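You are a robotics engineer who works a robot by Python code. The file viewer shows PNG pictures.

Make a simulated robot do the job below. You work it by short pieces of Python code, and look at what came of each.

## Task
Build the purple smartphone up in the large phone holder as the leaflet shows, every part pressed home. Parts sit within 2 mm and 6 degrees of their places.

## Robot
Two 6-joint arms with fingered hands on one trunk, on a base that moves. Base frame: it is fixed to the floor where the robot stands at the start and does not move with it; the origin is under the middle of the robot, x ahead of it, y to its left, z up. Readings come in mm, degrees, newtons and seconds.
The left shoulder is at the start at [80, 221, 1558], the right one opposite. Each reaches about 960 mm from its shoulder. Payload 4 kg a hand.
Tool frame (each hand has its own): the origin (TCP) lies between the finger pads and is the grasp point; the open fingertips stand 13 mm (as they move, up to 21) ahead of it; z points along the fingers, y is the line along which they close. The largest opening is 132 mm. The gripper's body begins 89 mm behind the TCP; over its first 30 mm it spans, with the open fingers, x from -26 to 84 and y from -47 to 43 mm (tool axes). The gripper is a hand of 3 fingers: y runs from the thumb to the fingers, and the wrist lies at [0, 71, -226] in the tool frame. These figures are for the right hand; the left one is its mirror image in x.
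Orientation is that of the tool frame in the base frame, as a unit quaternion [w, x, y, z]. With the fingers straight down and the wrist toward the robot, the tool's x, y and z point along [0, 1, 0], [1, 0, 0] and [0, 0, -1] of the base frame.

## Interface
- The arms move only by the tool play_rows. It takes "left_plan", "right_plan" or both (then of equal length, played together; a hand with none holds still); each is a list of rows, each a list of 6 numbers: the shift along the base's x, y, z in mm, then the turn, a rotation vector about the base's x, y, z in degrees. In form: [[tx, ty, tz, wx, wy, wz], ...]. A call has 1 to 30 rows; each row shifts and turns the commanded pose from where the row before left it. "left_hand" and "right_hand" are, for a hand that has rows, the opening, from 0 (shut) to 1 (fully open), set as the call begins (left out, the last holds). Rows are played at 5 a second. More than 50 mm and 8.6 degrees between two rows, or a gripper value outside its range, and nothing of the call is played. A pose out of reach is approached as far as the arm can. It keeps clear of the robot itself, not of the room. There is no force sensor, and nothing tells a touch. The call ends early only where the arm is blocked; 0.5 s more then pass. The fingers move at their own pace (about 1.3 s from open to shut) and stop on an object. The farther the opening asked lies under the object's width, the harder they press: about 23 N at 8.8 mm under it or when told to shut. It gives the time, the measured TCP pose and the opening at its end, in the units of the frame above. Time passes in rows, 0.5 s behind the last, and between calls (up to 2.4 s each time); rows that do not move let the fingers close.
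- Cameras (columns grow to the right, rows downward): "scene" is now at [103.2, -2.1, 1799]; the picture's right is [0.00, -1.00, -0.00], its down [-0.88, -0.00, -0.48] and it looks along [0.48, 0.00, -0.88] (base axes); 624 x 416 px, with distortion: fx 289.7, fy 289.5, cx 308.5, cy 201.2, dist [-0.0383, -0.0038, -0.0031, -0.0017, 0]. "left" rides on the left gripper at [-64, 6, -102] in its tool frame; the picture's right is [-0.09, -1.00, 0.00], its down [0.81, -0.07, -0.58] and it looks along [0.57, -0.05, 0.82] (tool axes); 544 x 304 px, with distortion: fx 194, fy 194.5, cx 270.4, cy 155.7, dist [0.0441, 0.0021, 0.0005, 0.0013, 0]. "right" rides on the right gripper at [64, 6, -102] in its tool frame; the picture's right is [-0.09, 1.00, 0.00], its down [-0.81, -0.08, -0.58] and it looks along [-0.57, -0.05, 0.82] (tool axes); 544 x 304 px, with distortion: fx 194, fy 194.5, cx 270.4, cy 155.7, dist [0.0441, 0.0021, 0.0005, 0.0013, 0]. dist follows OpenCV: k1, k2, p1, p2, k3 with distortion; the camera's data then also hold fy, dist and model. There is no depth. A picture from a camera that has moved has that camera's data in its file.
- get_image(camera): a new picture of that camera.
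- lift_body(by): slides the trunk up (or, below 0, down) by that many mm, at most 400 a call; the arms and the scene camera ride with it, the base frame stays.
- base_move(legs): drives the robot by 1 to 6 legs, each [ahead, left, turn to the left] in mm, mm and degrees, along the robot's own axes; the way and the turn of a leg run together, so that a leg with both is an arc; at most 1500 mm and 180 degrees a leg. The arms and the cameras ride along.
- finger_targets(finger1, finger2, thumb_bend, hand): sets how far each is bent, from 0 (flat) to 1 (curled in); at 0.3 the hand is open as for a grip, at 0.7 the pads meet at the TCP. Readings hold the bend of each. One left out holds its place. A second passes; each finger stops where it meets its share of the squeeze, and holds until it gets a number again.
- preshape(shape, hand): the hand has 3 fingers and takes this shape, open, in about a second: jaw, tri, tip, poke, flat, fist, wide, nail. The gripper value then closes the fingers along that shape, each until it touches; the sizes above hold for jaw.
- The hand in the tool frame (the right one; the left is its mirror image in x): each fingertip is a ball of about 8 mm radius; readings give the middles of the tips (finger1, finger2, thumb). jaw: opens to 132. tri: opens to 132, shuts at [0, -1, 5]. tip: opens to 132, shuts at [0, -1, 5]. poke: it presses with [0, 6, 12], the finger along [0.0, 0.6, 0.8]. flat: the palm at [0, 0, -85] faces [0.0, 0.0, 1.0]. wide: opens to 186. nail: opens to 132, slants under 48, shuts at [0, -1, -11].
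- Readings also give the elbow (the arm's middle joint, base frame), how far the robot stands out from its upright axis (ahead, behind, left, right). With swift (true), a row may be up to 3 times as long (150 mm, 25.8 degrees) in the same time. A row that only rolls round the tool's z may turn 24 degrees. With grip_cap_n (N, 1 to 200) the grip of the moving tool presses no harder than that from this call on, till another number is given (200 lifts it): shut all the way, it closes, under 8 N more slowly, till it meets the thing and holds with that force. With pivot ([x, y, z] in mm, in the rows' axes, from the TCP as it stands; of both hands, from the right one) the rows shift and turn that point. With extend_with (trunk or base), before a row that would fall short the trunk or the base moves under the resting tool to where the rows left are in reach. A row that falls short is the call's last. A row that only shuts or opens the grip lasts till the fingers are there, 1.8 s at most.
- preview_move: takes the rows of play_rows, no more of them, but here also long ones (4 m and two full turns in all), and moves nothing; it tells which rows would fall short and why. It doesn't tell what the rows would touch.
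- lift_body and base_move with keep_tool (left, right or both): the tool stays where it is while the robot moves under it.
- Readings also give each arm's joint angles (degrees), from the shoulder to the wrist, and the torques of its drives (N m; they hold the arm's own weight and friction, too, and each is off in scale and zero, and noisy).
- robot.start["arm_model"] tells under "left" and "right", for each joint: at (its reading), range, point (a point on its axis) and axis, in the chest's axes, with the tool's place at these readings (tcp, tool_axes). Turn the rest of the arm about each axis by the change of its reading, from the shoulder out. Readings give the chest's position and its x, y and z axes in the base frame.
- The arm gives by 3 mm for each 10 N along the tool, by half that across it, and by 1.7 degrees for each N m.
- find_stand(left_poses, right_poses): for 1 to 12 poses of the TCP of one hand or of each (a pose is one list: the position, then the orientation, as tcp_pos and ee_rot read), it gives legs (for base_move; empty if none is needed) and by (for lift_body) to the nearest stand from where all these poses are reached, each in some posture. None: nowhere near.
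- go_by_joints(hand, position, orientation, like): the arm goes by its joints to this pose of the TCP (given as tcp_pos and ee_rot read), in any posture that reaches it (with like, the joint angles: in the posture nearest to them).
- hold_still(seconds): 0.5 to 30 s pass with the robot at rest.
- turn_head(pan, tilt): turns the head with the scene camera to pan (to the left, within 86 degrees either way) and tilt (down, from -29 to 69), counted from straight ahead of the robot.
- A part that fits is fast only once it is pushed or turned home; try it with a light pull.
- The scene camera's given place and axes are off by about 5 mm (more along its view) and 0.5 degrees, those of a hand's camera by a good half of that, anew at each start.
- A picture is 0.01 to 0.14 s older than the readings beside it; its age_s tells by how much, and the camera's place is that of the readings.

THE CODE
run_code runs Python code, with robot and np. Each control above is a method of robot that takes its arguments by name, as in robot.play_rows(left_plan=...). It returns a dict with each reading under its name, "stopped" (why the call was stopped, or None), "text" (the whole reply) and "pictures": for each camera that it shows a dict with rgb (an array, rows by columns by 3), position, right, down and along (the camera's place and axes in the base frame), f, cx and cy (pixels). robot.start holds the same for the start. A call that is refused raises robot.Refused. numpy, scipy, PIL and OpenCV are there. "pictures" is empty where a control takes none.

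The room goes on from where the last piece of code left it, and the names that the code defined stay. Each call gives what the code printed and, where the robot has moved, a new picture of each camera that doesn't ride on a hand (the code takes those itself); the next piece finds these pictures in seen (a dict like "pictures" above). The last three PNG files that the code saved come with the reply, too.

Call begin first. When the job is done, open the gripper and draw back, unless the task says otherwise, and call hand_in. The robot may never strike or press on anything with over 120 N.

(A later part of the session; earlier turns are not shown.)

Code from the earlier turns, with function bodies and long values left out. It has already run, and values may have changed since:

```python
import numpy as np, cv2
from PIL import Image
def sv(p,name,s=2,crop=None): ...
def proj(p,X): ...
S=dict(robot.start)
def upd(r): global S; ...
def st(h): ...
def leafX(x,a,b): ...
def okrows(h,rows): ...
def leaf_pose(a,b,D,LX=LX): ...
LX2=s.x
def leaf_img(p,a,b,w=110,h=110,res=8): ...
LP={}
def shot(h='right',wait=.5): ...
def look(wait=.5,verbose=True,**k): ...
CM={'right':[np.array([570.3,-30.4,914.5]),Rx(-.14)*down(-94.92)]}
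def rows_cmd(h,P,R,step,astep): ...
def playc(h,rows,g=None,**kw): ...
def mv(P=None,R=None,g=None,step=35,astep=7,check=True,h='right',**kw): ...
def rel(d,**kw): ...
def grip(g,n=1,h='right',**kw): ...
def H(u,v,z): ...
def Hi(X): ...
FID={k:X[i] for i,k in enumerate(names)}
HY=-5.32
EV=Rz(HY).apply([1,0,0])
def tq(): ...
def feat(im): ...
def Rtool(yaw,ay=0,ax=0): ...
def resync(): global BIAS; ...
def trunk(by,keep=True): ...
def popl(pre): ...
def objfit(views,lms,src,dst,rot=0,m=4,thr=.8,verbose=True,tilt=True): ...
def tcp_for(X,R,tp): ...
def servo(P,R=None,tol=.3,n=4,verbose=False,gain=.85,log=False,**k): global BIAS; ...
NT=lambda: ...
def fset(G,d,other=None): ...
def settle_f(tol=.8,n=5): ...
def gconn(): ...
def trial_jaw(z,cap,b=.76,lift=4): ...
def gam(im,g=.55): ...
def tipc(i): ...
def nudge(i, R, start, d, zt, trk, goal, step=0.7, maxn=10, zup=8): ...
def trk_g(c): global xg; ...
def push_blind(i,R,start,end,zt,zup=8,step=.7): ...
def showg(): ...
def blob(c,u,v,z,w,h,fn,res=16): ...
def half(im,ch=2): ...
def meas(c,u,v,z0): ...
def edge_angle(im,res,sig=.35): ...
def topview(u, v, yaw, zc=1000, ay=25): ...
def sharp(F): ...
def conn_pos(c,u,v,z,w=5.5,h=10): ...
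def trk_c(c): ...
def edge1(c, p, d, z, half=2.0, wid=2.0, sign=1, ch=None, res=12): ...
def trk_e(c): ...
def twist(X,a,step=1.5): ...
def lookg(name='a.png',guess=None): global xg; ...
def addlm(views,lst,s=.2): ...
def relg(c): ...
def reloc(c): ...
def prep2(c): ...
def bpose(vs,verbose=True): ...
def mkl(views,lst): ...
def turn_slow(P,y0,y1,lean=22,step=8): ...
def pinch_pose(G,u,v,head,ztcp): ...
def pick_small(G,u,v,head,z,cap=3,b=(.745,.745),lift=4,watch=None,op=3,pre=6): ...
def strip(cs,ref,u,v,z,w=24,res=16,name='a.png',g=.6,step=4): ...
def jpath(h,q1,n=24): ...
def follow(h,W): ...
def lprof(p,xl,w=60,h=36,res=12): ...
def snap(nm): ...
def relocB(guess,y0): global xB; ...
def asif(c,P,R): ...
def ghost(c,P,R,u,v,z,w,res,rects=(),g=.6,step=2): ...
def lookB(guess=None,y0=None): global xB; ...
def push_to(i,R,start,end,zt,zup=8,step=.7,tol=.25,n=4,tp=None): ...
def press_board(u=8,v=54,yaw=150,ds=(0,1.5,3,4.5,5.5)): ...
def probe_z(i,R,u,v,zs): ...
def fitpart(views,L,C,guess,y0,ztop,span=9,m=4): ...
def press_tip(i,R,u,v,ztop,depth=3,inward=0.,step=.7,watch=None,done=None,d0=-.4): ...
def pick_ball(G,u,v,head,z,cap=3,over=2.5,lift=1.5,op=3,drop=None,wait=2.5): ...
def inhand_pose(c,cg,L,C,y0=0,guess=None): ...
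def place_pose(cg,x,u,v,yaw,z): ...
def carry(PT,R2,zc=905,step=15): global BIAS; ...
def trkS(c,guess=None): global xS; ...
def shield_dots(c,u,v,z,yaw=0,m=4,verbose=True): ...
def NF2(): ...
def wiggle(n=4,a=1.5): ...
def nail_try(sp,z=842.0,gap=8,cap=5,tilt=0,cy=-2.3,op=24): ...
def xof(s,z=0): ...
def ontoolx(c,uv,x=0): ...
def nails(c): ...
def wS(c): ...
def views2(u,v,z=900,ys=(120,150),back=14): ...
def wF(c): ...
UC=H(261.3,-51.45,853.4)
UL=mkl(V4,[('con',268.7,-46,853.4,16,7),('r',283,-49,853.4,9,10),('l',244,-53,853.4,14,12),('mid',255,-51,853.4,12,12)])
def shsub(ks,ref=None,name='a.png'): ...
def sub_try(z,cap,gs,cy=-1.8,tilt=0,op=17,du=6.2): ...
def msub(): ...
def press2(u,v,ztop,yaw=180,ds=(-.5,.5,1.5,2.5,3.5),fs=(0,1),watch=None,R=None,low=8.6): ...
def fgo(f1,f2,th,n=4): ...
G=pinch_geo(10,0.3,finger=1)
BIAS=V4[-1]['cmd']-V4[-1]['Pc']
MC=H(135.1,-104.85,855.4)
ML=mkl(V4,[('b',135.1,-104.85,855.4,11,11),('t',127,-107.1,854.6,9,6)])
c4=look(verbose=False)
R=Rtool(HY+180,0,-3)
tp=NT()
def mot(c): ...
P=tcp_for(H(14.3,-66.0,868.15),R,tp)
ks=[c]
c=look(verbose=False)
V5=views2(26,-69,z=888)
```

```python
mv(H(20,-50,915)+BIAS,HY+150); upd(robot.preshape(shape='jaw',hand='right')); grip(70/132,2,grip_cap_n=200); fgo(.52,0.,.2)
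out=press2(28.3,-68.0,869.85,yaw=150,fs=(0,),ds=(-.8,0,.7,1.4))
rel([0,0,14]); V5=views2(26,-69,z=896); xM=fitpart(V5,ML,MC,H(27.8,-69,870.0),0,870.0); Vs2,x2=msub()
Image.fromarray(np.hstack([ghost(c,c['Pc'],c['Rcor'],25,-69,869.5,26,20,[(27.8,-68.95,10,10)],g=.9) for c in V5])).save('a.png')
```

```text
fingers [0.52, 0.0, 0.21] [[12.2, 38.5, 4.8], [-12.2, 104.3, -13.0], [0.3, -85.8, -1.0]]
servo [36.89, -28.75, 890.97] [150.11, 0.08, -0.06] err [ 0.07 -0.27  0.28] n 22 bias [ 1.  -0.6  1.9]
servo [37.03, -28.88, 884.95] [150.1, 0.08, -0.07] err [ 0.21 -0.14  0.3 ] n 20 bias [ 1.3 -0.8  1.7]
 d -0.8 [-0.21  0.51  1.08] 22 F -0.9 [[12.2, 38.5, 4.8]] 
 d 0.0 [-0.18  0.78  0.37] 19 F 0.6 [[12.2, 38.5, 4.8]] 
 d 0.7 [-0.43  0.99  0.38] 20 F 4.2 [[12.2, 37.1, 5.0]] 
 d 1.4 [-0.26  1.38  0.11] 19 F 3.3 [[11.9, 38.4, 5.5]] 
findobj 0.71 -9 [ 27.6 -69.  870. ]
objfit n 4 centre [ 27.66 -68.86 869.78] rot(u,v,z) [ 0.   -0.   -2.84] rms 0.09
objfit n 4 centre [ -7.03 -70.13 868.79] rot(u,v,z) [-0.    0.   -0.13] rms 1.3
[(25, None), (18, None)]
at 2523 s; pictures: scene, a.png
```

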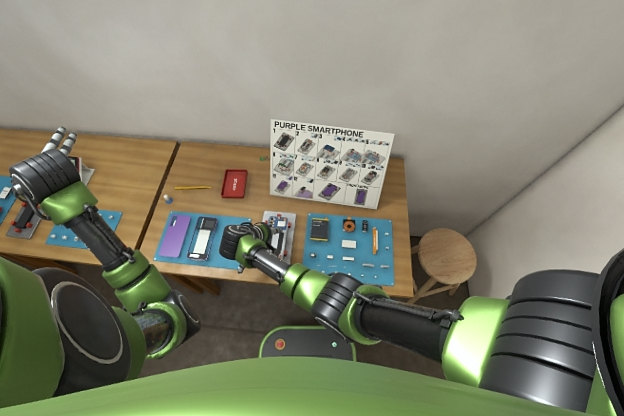

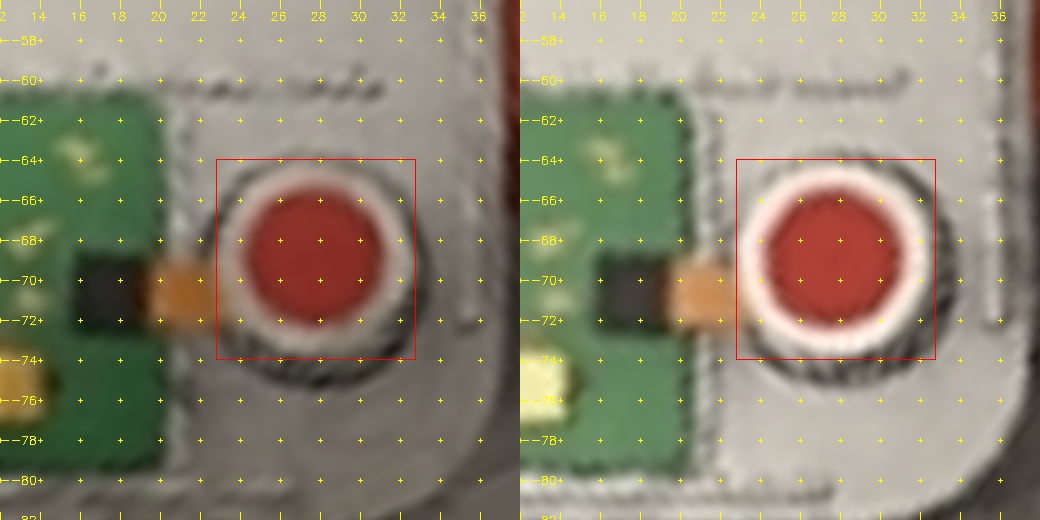

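```python
UL.pop('r',None); popl('subR'); popl('ring'); addlm(V5,[('motor',27.66,-68.86,869.8,9,9)])
x2=objfit(Vs2,UL,UC,H(-7,-69.7,867.9),0,thr=.6,tilt=False)
print({k:(v[1],v[2]) for k,v in LP.items()})
Image.fromarray(gam(leaf_img(*LP['8'],80,72,16),.8)).save('a.png'); Image.fromarray(gam(leaf_img(*LP['9'],80,72,16),.8)).save('b.png'); Image.fromarray(gam(leaf_img(*LP['10'],80,72,16),.8)).save('c.png')
```

```text
objfit n 4 centre [ -7.03 -70.13 868.79] rot(u,v,z) [-0.    0.   -0.13] rms 1.3
{'2': (0.3, 0.72), '3': (0.5, 0.72), '4': (0.69, 0.72), '5': (0.88, 0.72), '10': (0.88, 0.45), '9': (0.69, 0.45), '8': (0.5, 0.45), '7': (0.31, 0.45), '6': (0.12, 0.45), '11': (0.12, 0.17), '12': (0.31, 0.17), 'F': (0.55, 0.17), 'A': (0.82, 0.17)}
at 2523 s; pictures: a.png, b.png, c.png
```

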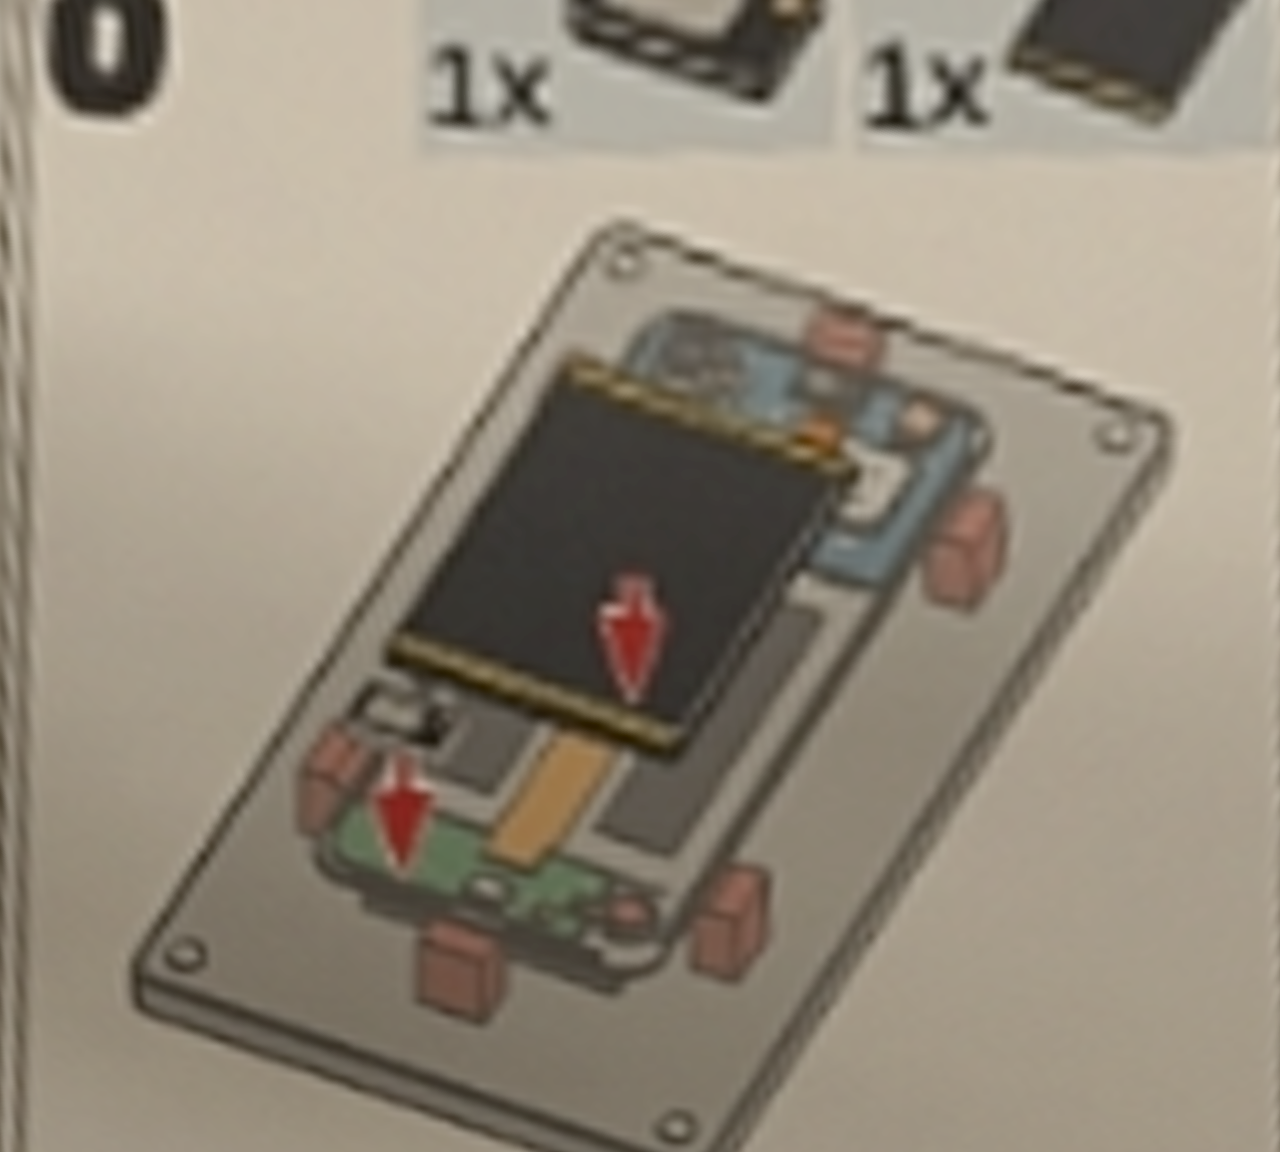

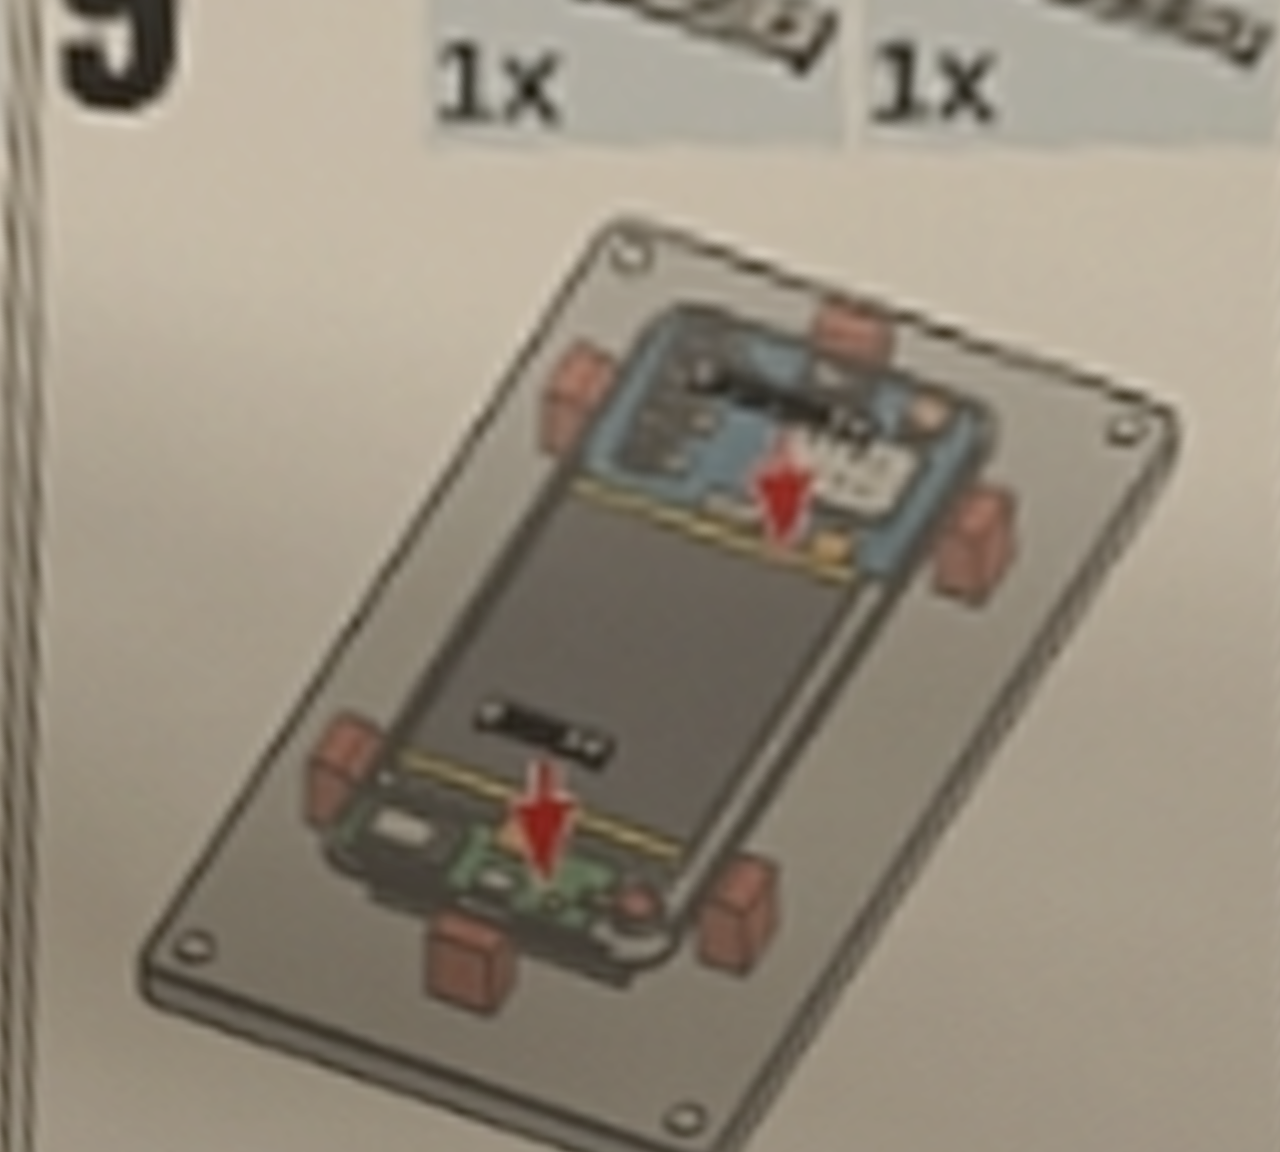

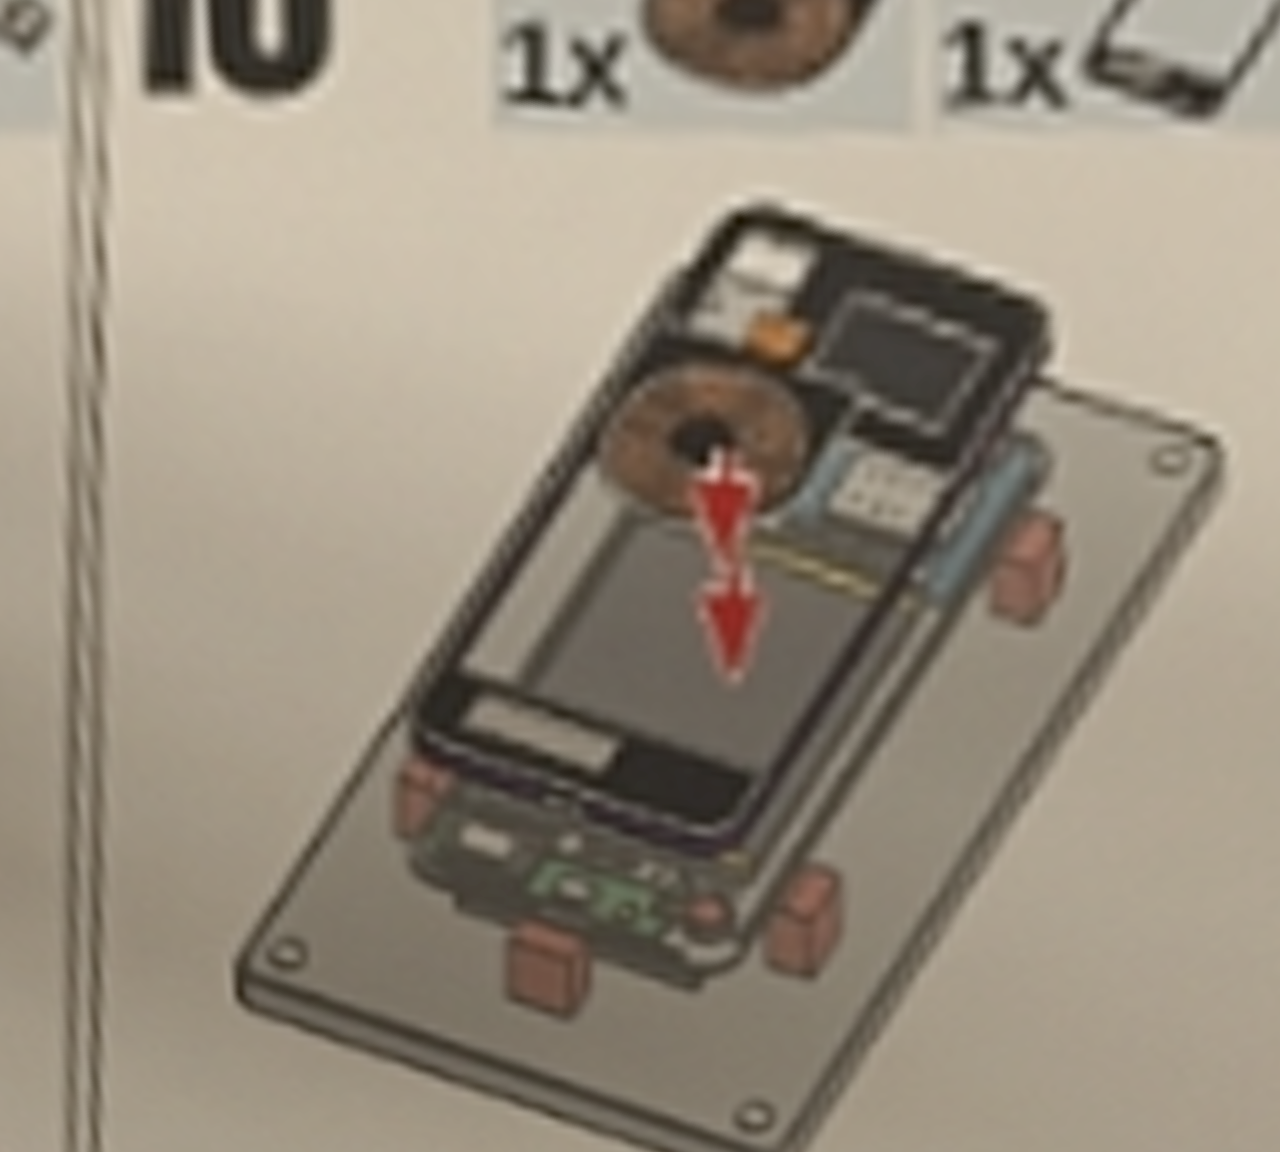

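```python
print(LX2); 
for k in ('7','9','11'):
    p,a,b=LP[k]; X,eu,ev=leafX(LX2,a,b); print(k,X.round(0),np.linalg.norm(X-p['position']).round(0),proj(p,X))
Image.fromarray(np.vstack([ghost(k,k['Pc'],k['Rcor'],-5,-69,867.9,80,16,[(-7.15,-69.98,54.6,18.9)],g=.8,step=5)[380:-380] for k in Vs2])).save('a.png')
```

```text
[803.0243143   -4.65518699 846.28019559  -0.14088743   0.5177726  413.90123788 297.01890935]
7 [ 851. -141.  962.] 127.0 [[277.69840887  92.7472405 ]]
9 [ 828. -297.  962.] 128.0 [[275.38093417  93.70776317]]
11 [821. -57. 890.] 132.0 [[273.19845281  66.46364687]]
at 2523 s; pictures: a.png
```

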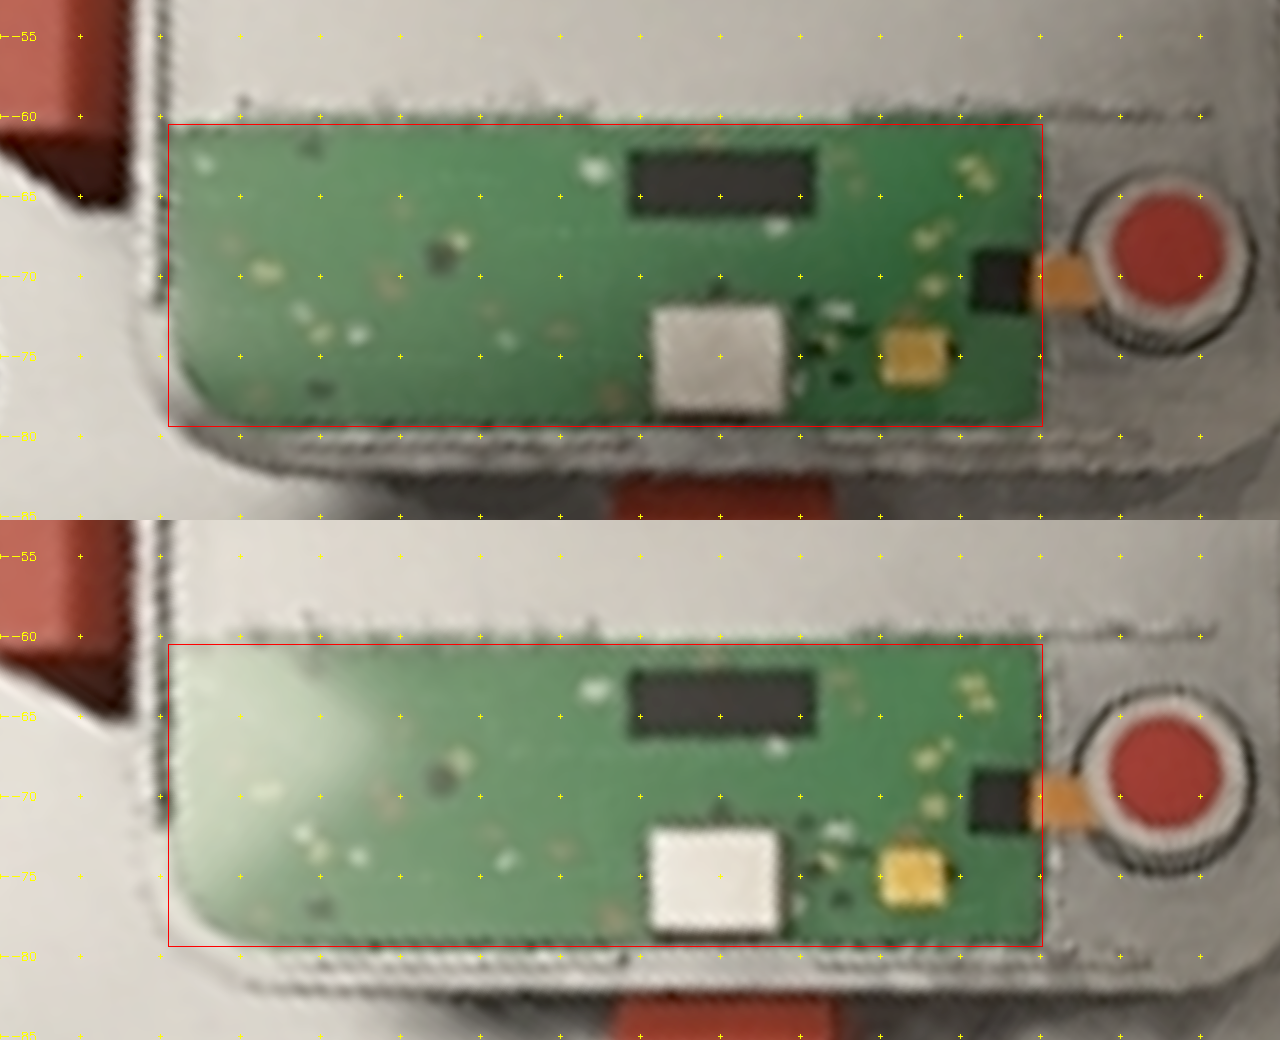

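```python
print({k:Hi(v).round(1).tolist() for k,v in FID.items() if k[0]=='h'})
LI={k:leaf_img(*LP[k],100,100,16) for k in LP}   # 1600 px, centre at 800
def lshow(k,x0=160,y0=224,w=1280,h=1152,name='a.png'): Image.fromarray(gam(LI[k][y0:y0+h,x0:x0+w],.8)).save(name)
def cen(im,p,r,fn):
    p=np.array(p,float)
    for it in range(4):
        yy,xx=np.mgrid[int(p[1])-2*r:int(p[1])+2*r+1,int(p[0])-2*r:int(p[0])+2*r+1]; f=fn(im[yy,xx].astype(float)); d=np.hypot(xx-p[0],yy-p[1])
        bg=np.median(f[(d>r)&(d<1.4*r)]); w=np.maximum(f-bg,0)*(d<r); p=np.array([(w*xx).sum(),(w*yy).sum()])/w.sum()
    return p
lshow('7'); lshow('11',name='b.png'); lshow('A',name='c.png')
```

```text
{'hBL': [-53.2, -101.0, 851.4], 'hBR': [53.3, -101.0, 851.5], 'hTL': [-53.3, 101.0, 851.4], 'hTR': [53.2, 101.0, 851.4]}
at 2523 s; pictures: a.png, b.png, c.png
```

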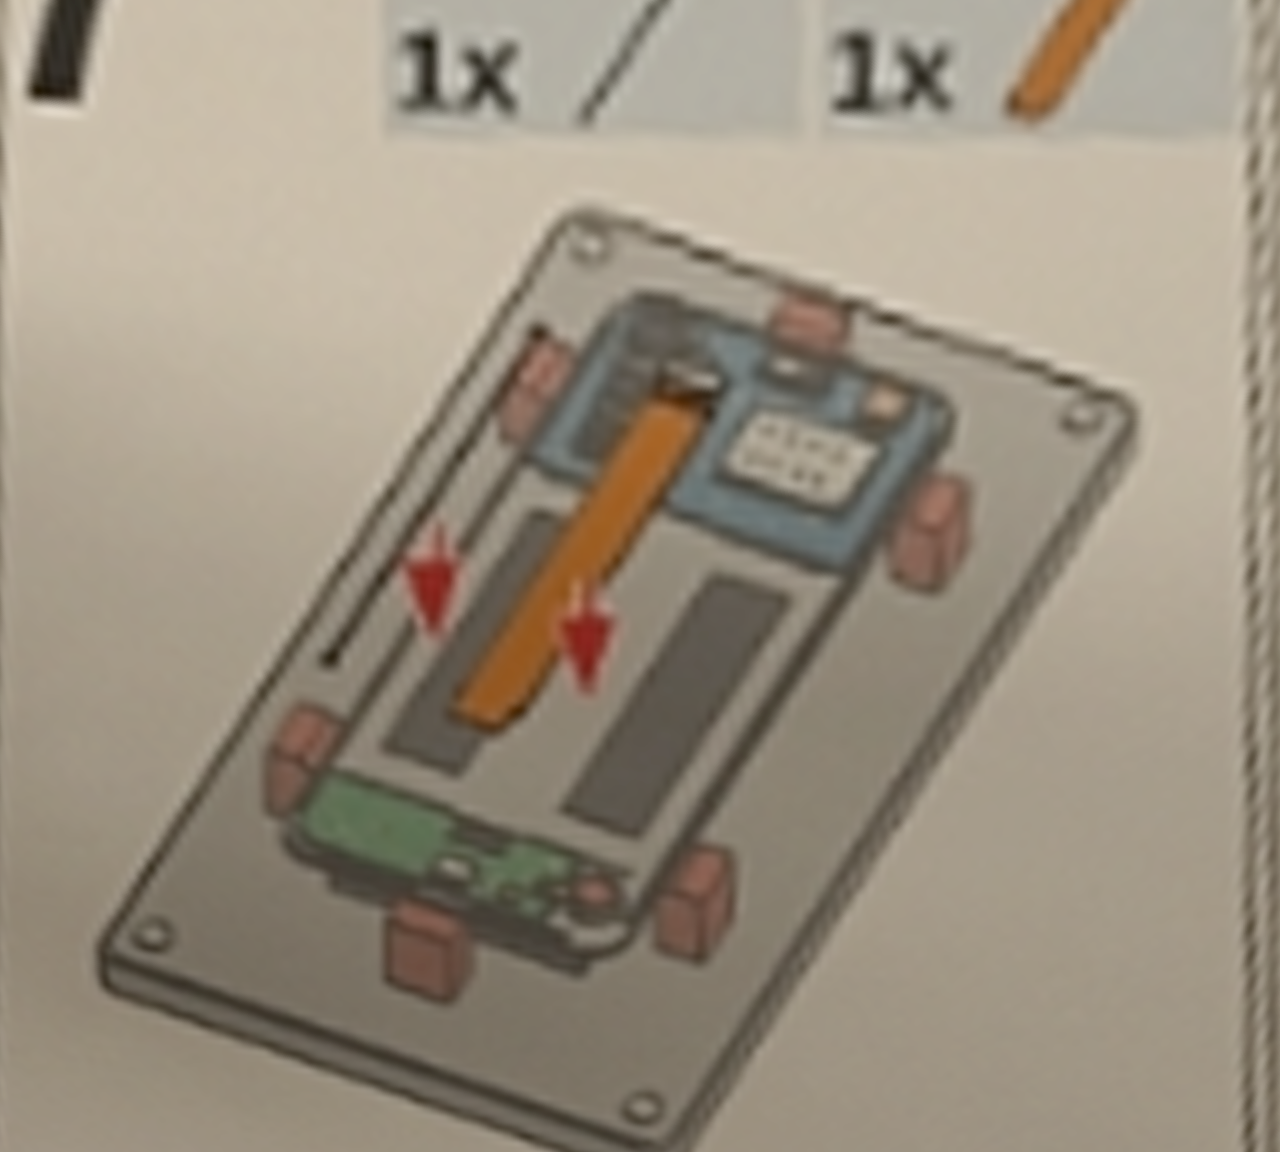

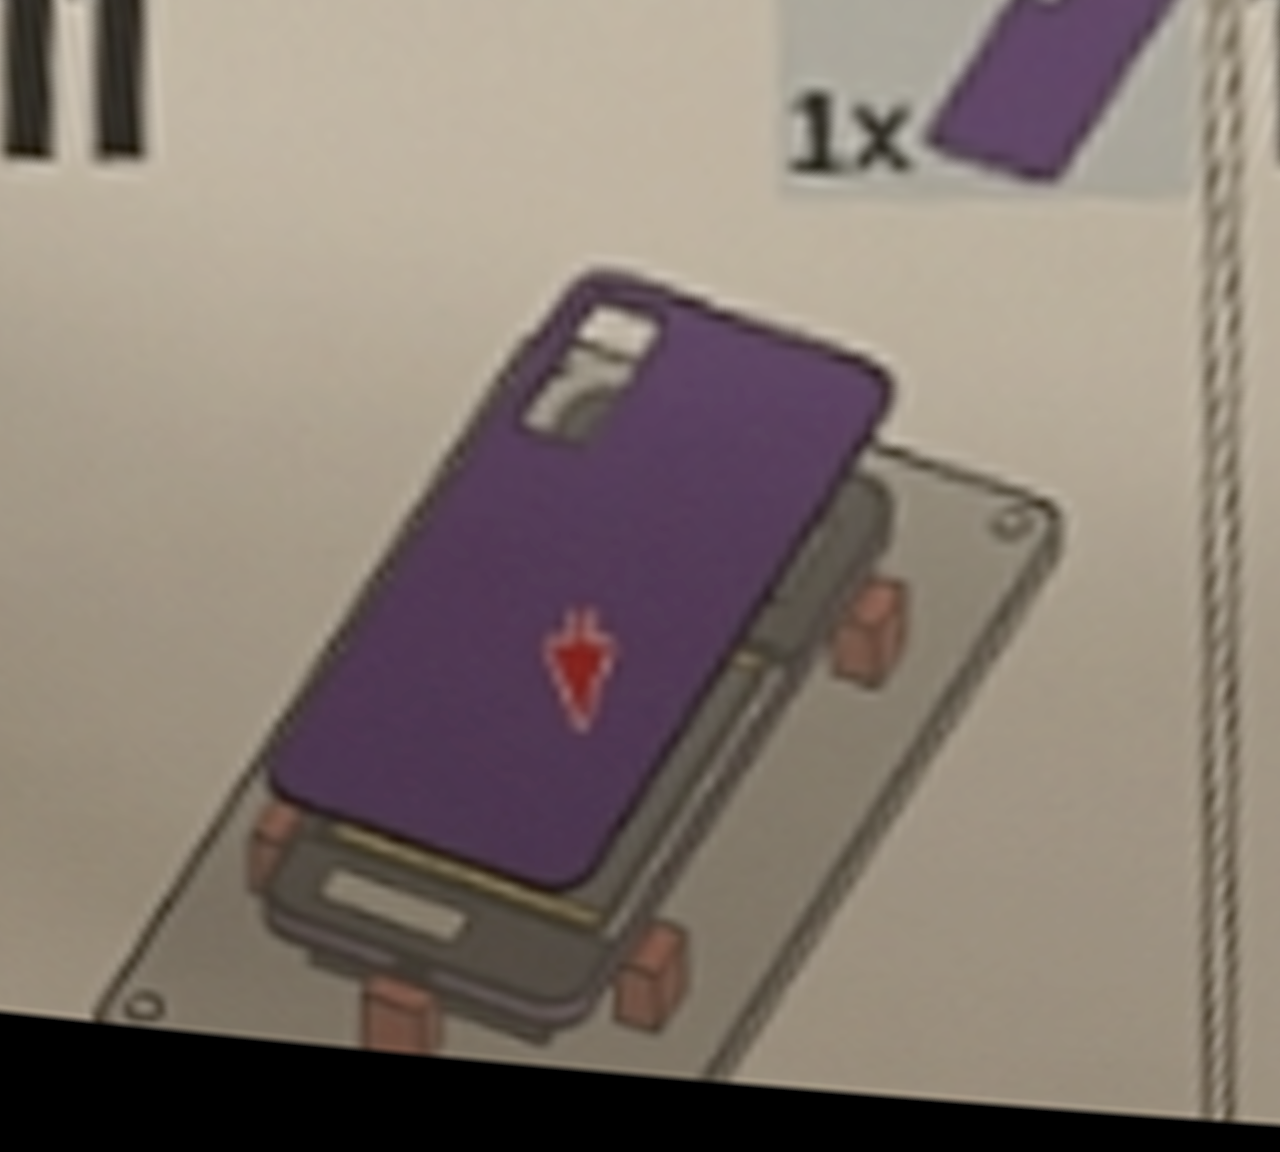

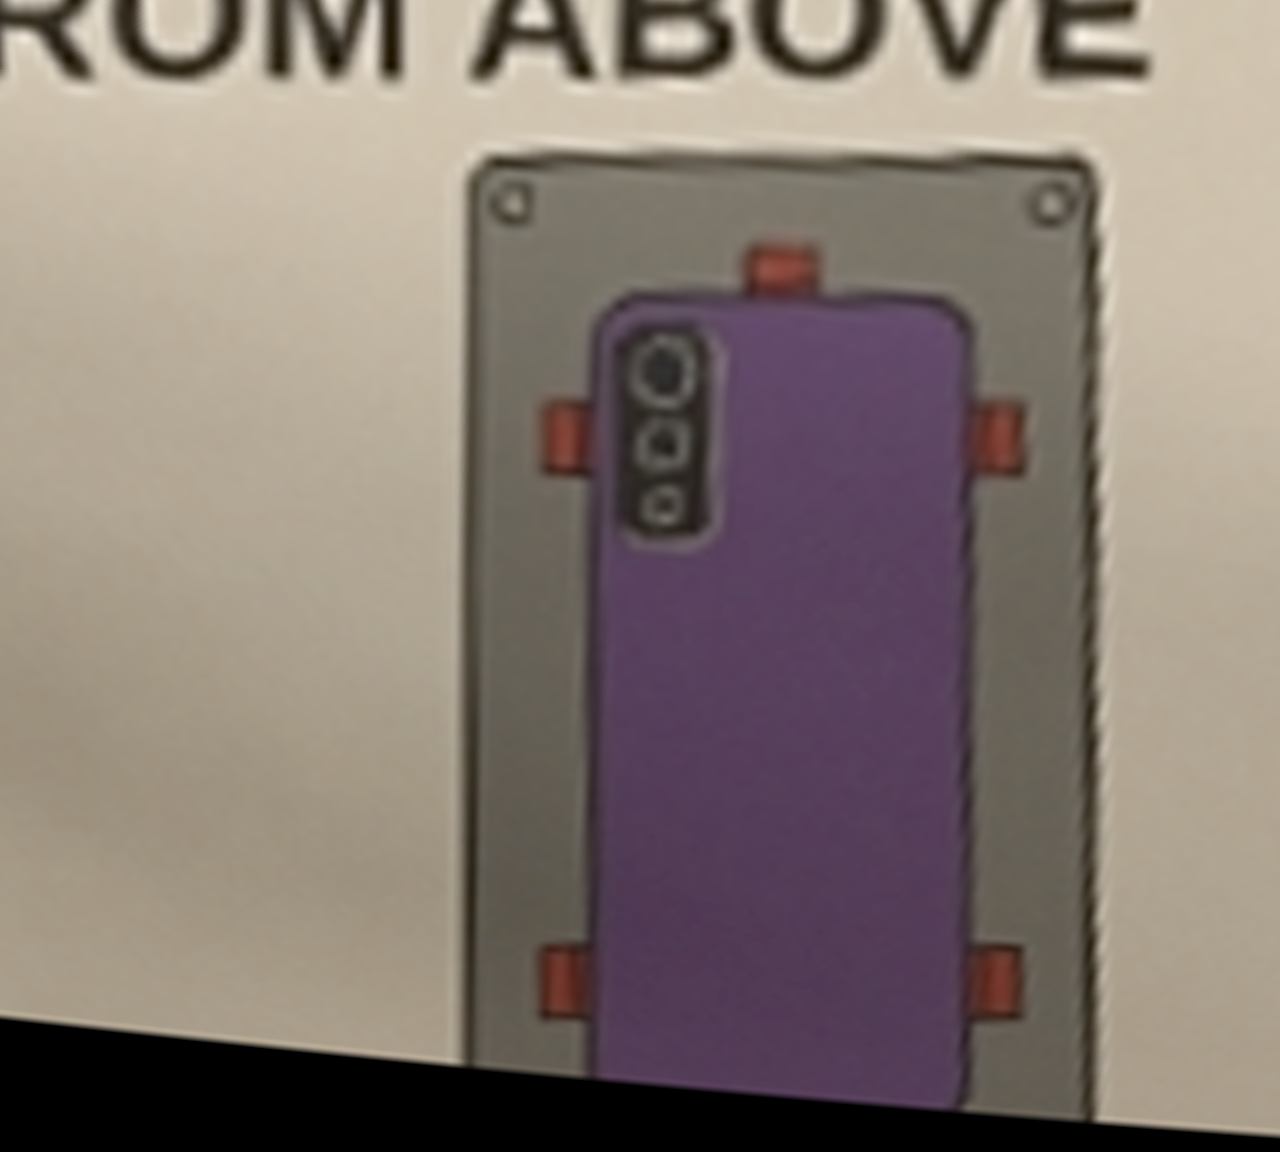

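```python
mv(H(60,0,960),HY+90); upd(robot.preshape(shape='wide',hand='right')); grip(1.,2); settle_f(); print(S['right_fingertips'])
for a in (.2,.35,.5,.7,.9,1.0):
    P,R=leaf_pose(a,.47,14,LX2); print(a,P.round(0),okrows('right',rows_cmd('right',P,R,40,8))[0])
```

```text
[[12.5, 100.7, -12.0], [-11.7, 102.3, -13.0], [-0.4, -102.9, -14.2]]
0.2 [ 869. -104. 1014.] False
0.35 [ 860. -165. 1014.] True
0.5 [ 852. -227. 1014.] True
0.7 [ 840. -309. 1014.] True
0.9 [ 828. -391. 1014.] True
1.0 [ 822. -432. 1014.] True
at 2527 s; pictures: scene
```

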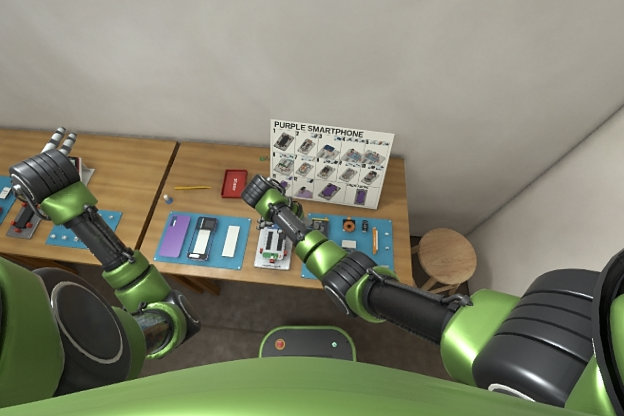

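```python
P,R=leaf_pose(.4,.41,110,LX2); mv(P,R,step=25,astep=6); P,R=leaf_pose(.4,.41,45,LX2); mv(P,R,step=20); p=shot(); st('right')
def lreg(p,k,ref=None,res=4,w=84):
    a,b=LP[k][1:]; im=leaf_img(p,a,b,w,w,res); g=feat(im) if False else cv2.cvtColor(im,cv2.COLOR_RGB2GRAY).astype(np.float32)
    return g
for k in ('7','8'):
    g0=lreg(LP[k][0],k); g1=lreg(p,k); print(k,np.array(cv2.phaseCorrelate(g0,g1,cv2.createHanningWindow(g0.shape,cv2.CV_32F))[0])/4)
sv(p,'a.png',2)
```

```text
right t 2531.7 [ 821.2 -180.1 1010.8] rv [-49.1 -42.9  74. ] gap 185.6 J [-34.7, 24.0, 0.0, 49.6, -69.4, -80.9, -6.0] chestz 1585.9
7 [ 0.84667239 -0.21450656]
8 [ 0.10695746 -1.00626445]
at 2532 s; pictures: scene, a.png
```

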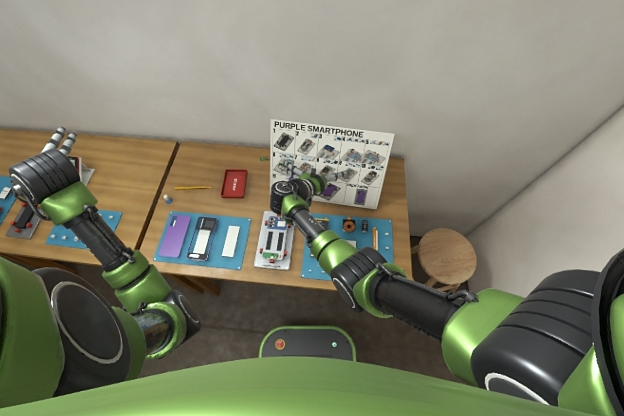

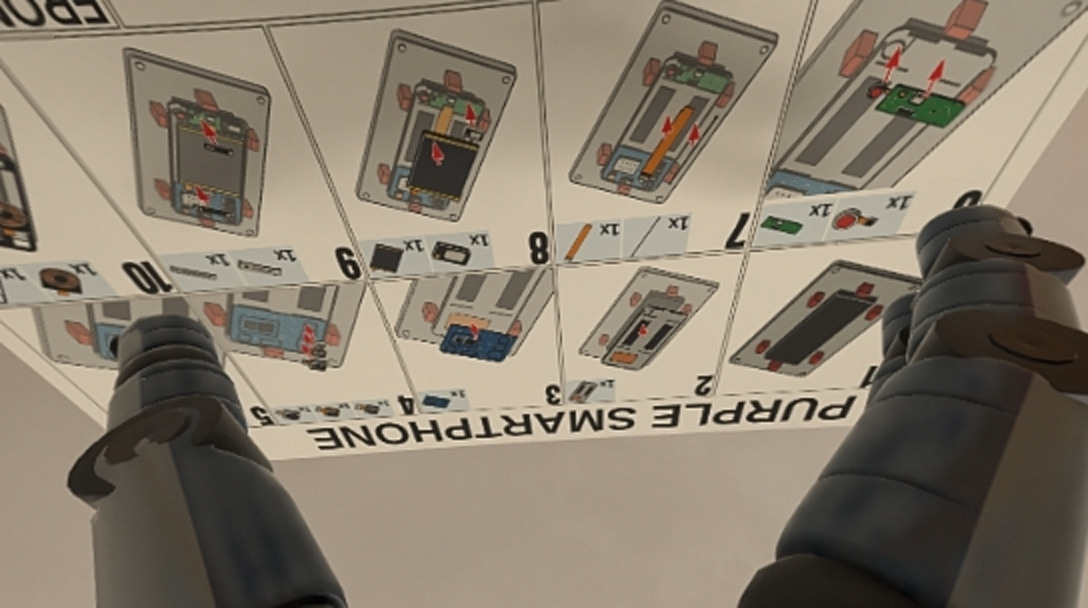

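```python
rng=np.random.default_rng(1); SW=[]
P,R=leaf_pose(.34,.405,12,LX2); mv(P,R,step=10)
for a in np.linspace(.34,.95,46):
    P,R=leaf_pose(a,.405+rng.uniform(-.012,.012),12,LX2); mv(P,R,step=12,check=False); SW.append(shot(wait=0))
P,R=leaf_pose(.8,.41,90,LX2); mv(P,R,step=20); sv(SW[20],'a.png',2); print(len(SW))
```

```text
!! cut short; reading-cmd [-4.4  1.5 -1.3]
Traceback (most recent call last):
  File "code287", line 2, in <module>
    P,R=leaf_pose(.34,.405,12,LX2); mv(P,R,step=10)
                                    ~~^^^^^^^^^^^^^
  File "code28", line 29, in mv
    return playc(h,rows_cmd(h,P,R,step,astep),g,**kw)
  File "code28", line 22, in playc
    print('!! cut short; reading-cmd',e.round(1)); raise Short(r['text'])
                                                   ^^^^^^^^^^^^^^^^^^^^^^
Short: time: 2533.4
left_tcp_pos: [626.8, 444.5, 1314.1]
left_ee_rot: [-0.019, 0.729, 0.424, 0.537]
left_finger_gap: 131.9
left_shape: jaw
left_bend: [0.3, 0.3, 0.27]
left_fingertips: [[-12.2, 73.5, 4.9], [12.2, 74.3, 6.4], [-0.2, -75.1, 4.0]]
left_joint angles: [38.4, 7.9, 0.0, 128.7, -30.0, -90.3, -60.3]
left_joint torques: [0.31, 7.32, -0.32, 7.62, -0.22, 0.83, 0.33]
left_elbow: [289.8, 124.7, 1219.7]
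right_tcp_pos: [848.7, -158.5, 994.5]
right_ee_rot: [0.501, 0.059, 0.863, -0.035]
right_finger_gap: 185.6
right_shape: wide
right_bend: [0.03, 0.02, 0.07]
right_fingertips: [[12.5, 100.7, -12.0], [-11.7, 102.3, -13.0], [-0.4, -102.9, -14.2]]
right_joint angles: [-34.7, 40.2, 0.0, 17.3, -72.6, -75.6, 9.6]
right_joint torques: [-1.38, 22.9, 0.08, 5.51, -0.75, -0.66, 0.1]
right_elbow: [446.3, -217.8, 1322.8]
right hand out of reach, approached as far as the arm can: row 5 (row 5: the arm is stretched; short by 4.0 mm and 0.0 degrees)
right joints allow a turn about the tool's z of: [180.0, 0.0]
trunk travel left (down, up): [-838.0, 2.0]
robot x, y, heading: [139.7, -151.7, -0.1]
stands out: [732.0, 290.0, 661.0, 318.0]
chest position: [143.4, -148.9, 1585.9]
chest axes: [[1.0, 0.0006, -0.0024], [-0.0006, 1.0, -0.0014], [0.0024, 0.0014, 1.0]]
head pan, tilt: [0.1, 61.2]
at 2533 s; pictures: scene
```

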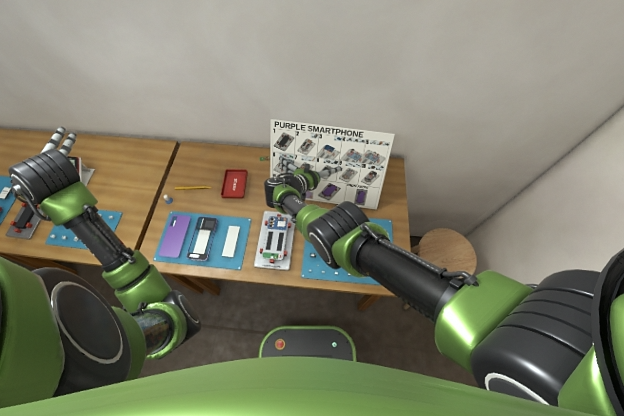

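```python
resync(); P,R=leaf_pose(.38,.405,35,LX2); mv(P,R,step=10); trunk(-70); SW=[]
P,R=leaf_pose(.33,.405,12,LX2); mv(P,R,step=10); st('right')
for a in np.linspace(.33,.95,46):
    P,R=leaf_pose(a,.405+rng.uniform(-.012,.012),12,LX2); mv(P,R,step=12,check=False); SW.append(shot(wait=0))
P,R=leaf_pose(.8,.41,90,LX2); mv(P,R,step=20); sv(SW[20],'a.png',2); print(len(SW))
```

```text
trunk 1585.9 -> 1515.5 read-cmd [ 0.7 -0.9 -0. ]
right t 2538.3 [ 853.  -158.6  997.3] rv [-49.3 -42.8  73.8] gap 185.6 J [-34.7, 28.5, 0.0, 52.0, -68.5, -83.4, -12.5] chestz 1515.5
46
at 2572 s; pictures: scene, a.png
```

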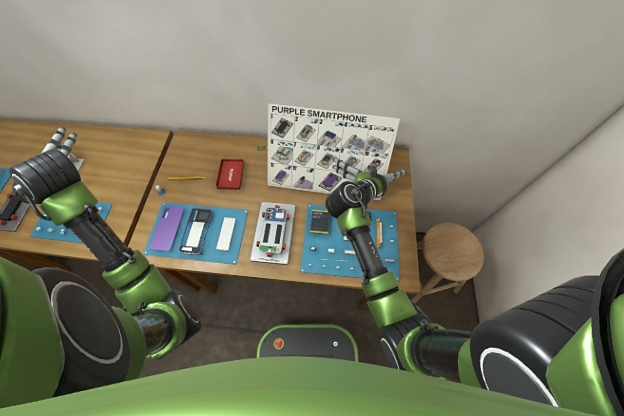

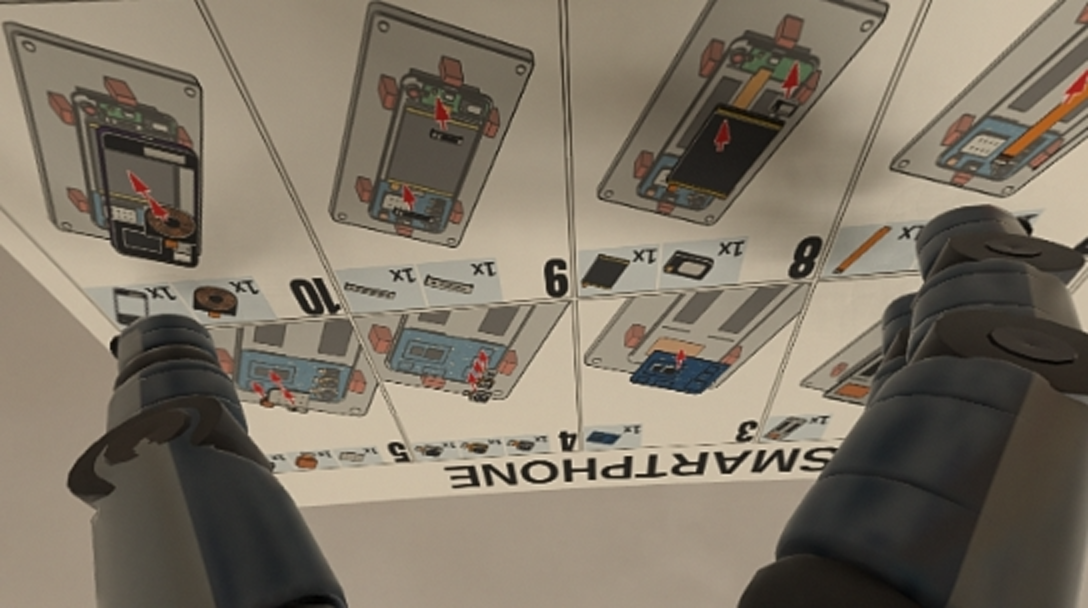

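```python
def superres(k,shots,w=72,h=72,res=12,db=-.015):
    a,b=LP[k][1:]; X,eu,ev=leafX(LX2,a,b+db); O=X-eu*w/2+ev*h/2
    uu,vv=np.meshgrid((np.arange(w*res)+.5)/res,(np.arange(h*res)+.5)/res)
    ss=sorted(shots,key=lambda p:abs((p['position']-X)@eu)); ss=[p for p in ss if abs((p['position']-X)@eu)<95]
    def samp(p,u,v):
        uv=proj(p,(O+u[...,None]*eu-v[...,None]*ev).reshape(-1,3)).reshape(u.shape+(2,)).astype(np.float32)
        m=(uv[...,0]>2)&(uv[...,0]<541)&(uv[...,1]>2)&(uv[...,1]<301); return uv,m
    def hp(im): g=np.log(im.astype(np.float32).mean(2)+10); return cv2.GaussianBlur(g,(0,0),1.)-cv2.GaussianBlur(g,(0,0),10)
    u3,v3=uu[1::3,1::3],vv[1::3,1::3]; ref=None; acc=0; ws=0; n=0
    for p in ss:
        uv,m=samp(p,u3,v3); im=cv2.remap(p['rgb'],uv[...,0],uv[...,1],cv2.INTER_CUBIC,borderMode=cv2.BORDER_REPLICATE); g=hp(im); W=np.eye(3,dtype=np.float32)
        if ref is None: ref=g; im0=im
        else:
            sh=cv2.phaseCorrelate(ref,g,cv2.createHanningWindow(g.shape[::-1],cv2.CV_32F))[0]; W[0,2],W[1,2]=sh
            try: cc,W=cv2.findTransformECC(ref,g,W,cv2.MOTION_HOMOGRAPHY,(3,60,1e-6),cv2.erode(m.astype(np.uint8),np.ones((9,9))),1)
            except cv2.error: continue
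            if cc<.85: continue
        q=np.stack([(uu*res-1.5)/3,(vv*res-1.5)/3,np.ones_like(uu)],-1)@W.T; u2=(q[...,0]/q[...,2]*3+1.5)/res; v2=(q[...,1]/q[...,2]*3+1.5)/res
        uv,m=samp(p,u2,v2); im=cv2.remap(p['rgb'].astype(np.float32),uv[...,0],uv[...,1],cv2.INTER_NEAREST)
        fr=uv-np.round(uv); wt=m*np.exp(-(fr**2).sum(-1)/(2*.28**2))
        lo=cv2.GaussianBlur(im.mean(2)*m,(0,0),60)/(cv2.GaussianBlur(m.astype(np.float32),(0,0),60)+1e-6)
        if n==0: lo0=lo; m0=m
        im=im*np.where(m0,lo0/(lo+1e-3),1)[...,None]; acc=acc+im*wt[...,None]; ws=ws+wt; n+=1
    out=cv2.GaussianBlur((acc/(ws[...,None]+1e-9)).astype(np.float32),(0,0),1.2); print(k,n); return out
def wiener(im,s,K=.01):
    p=40; x=np.pad(im,((p,p),(p,p),(0,0)),mode='reflect'); fy=np.fft.fftfreq(x.shape[0])[:,None]; fx=np.fft.fftfreq(x.shape[1])[None]; Hh=np.exp(-2*(np.pi*s)**2*(fx**2+fy**2)); Gf=Hh*(1+K)/(Hh**2+K)
    return np.stack([np.fft.ifft2(np.fft.fft2(x[...,i])*Gf).real for i in range(3)],-1)[p:-p,p:-p]
SR={k:superres(k,SW) for k in ('7','8','9','10')}
SRs={k:np.clip(wiener(v,2.6,.02)*1.25,0,255).astype(np.uint8) for k,v in SR.items()}
for k,n in (('7','a'),('9','b'),('10','c')): Image.fromarray(cv2.resize(gam(SRs[k],.85),None,fx=1.5,fy=1.5,interpolation=cv2.INTER_CUBIC)).save(n+'.png')
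```

```text
7 5
8 5
9 5
10 5
at 2572 s; pictures: a.png, b.png, c.png
```

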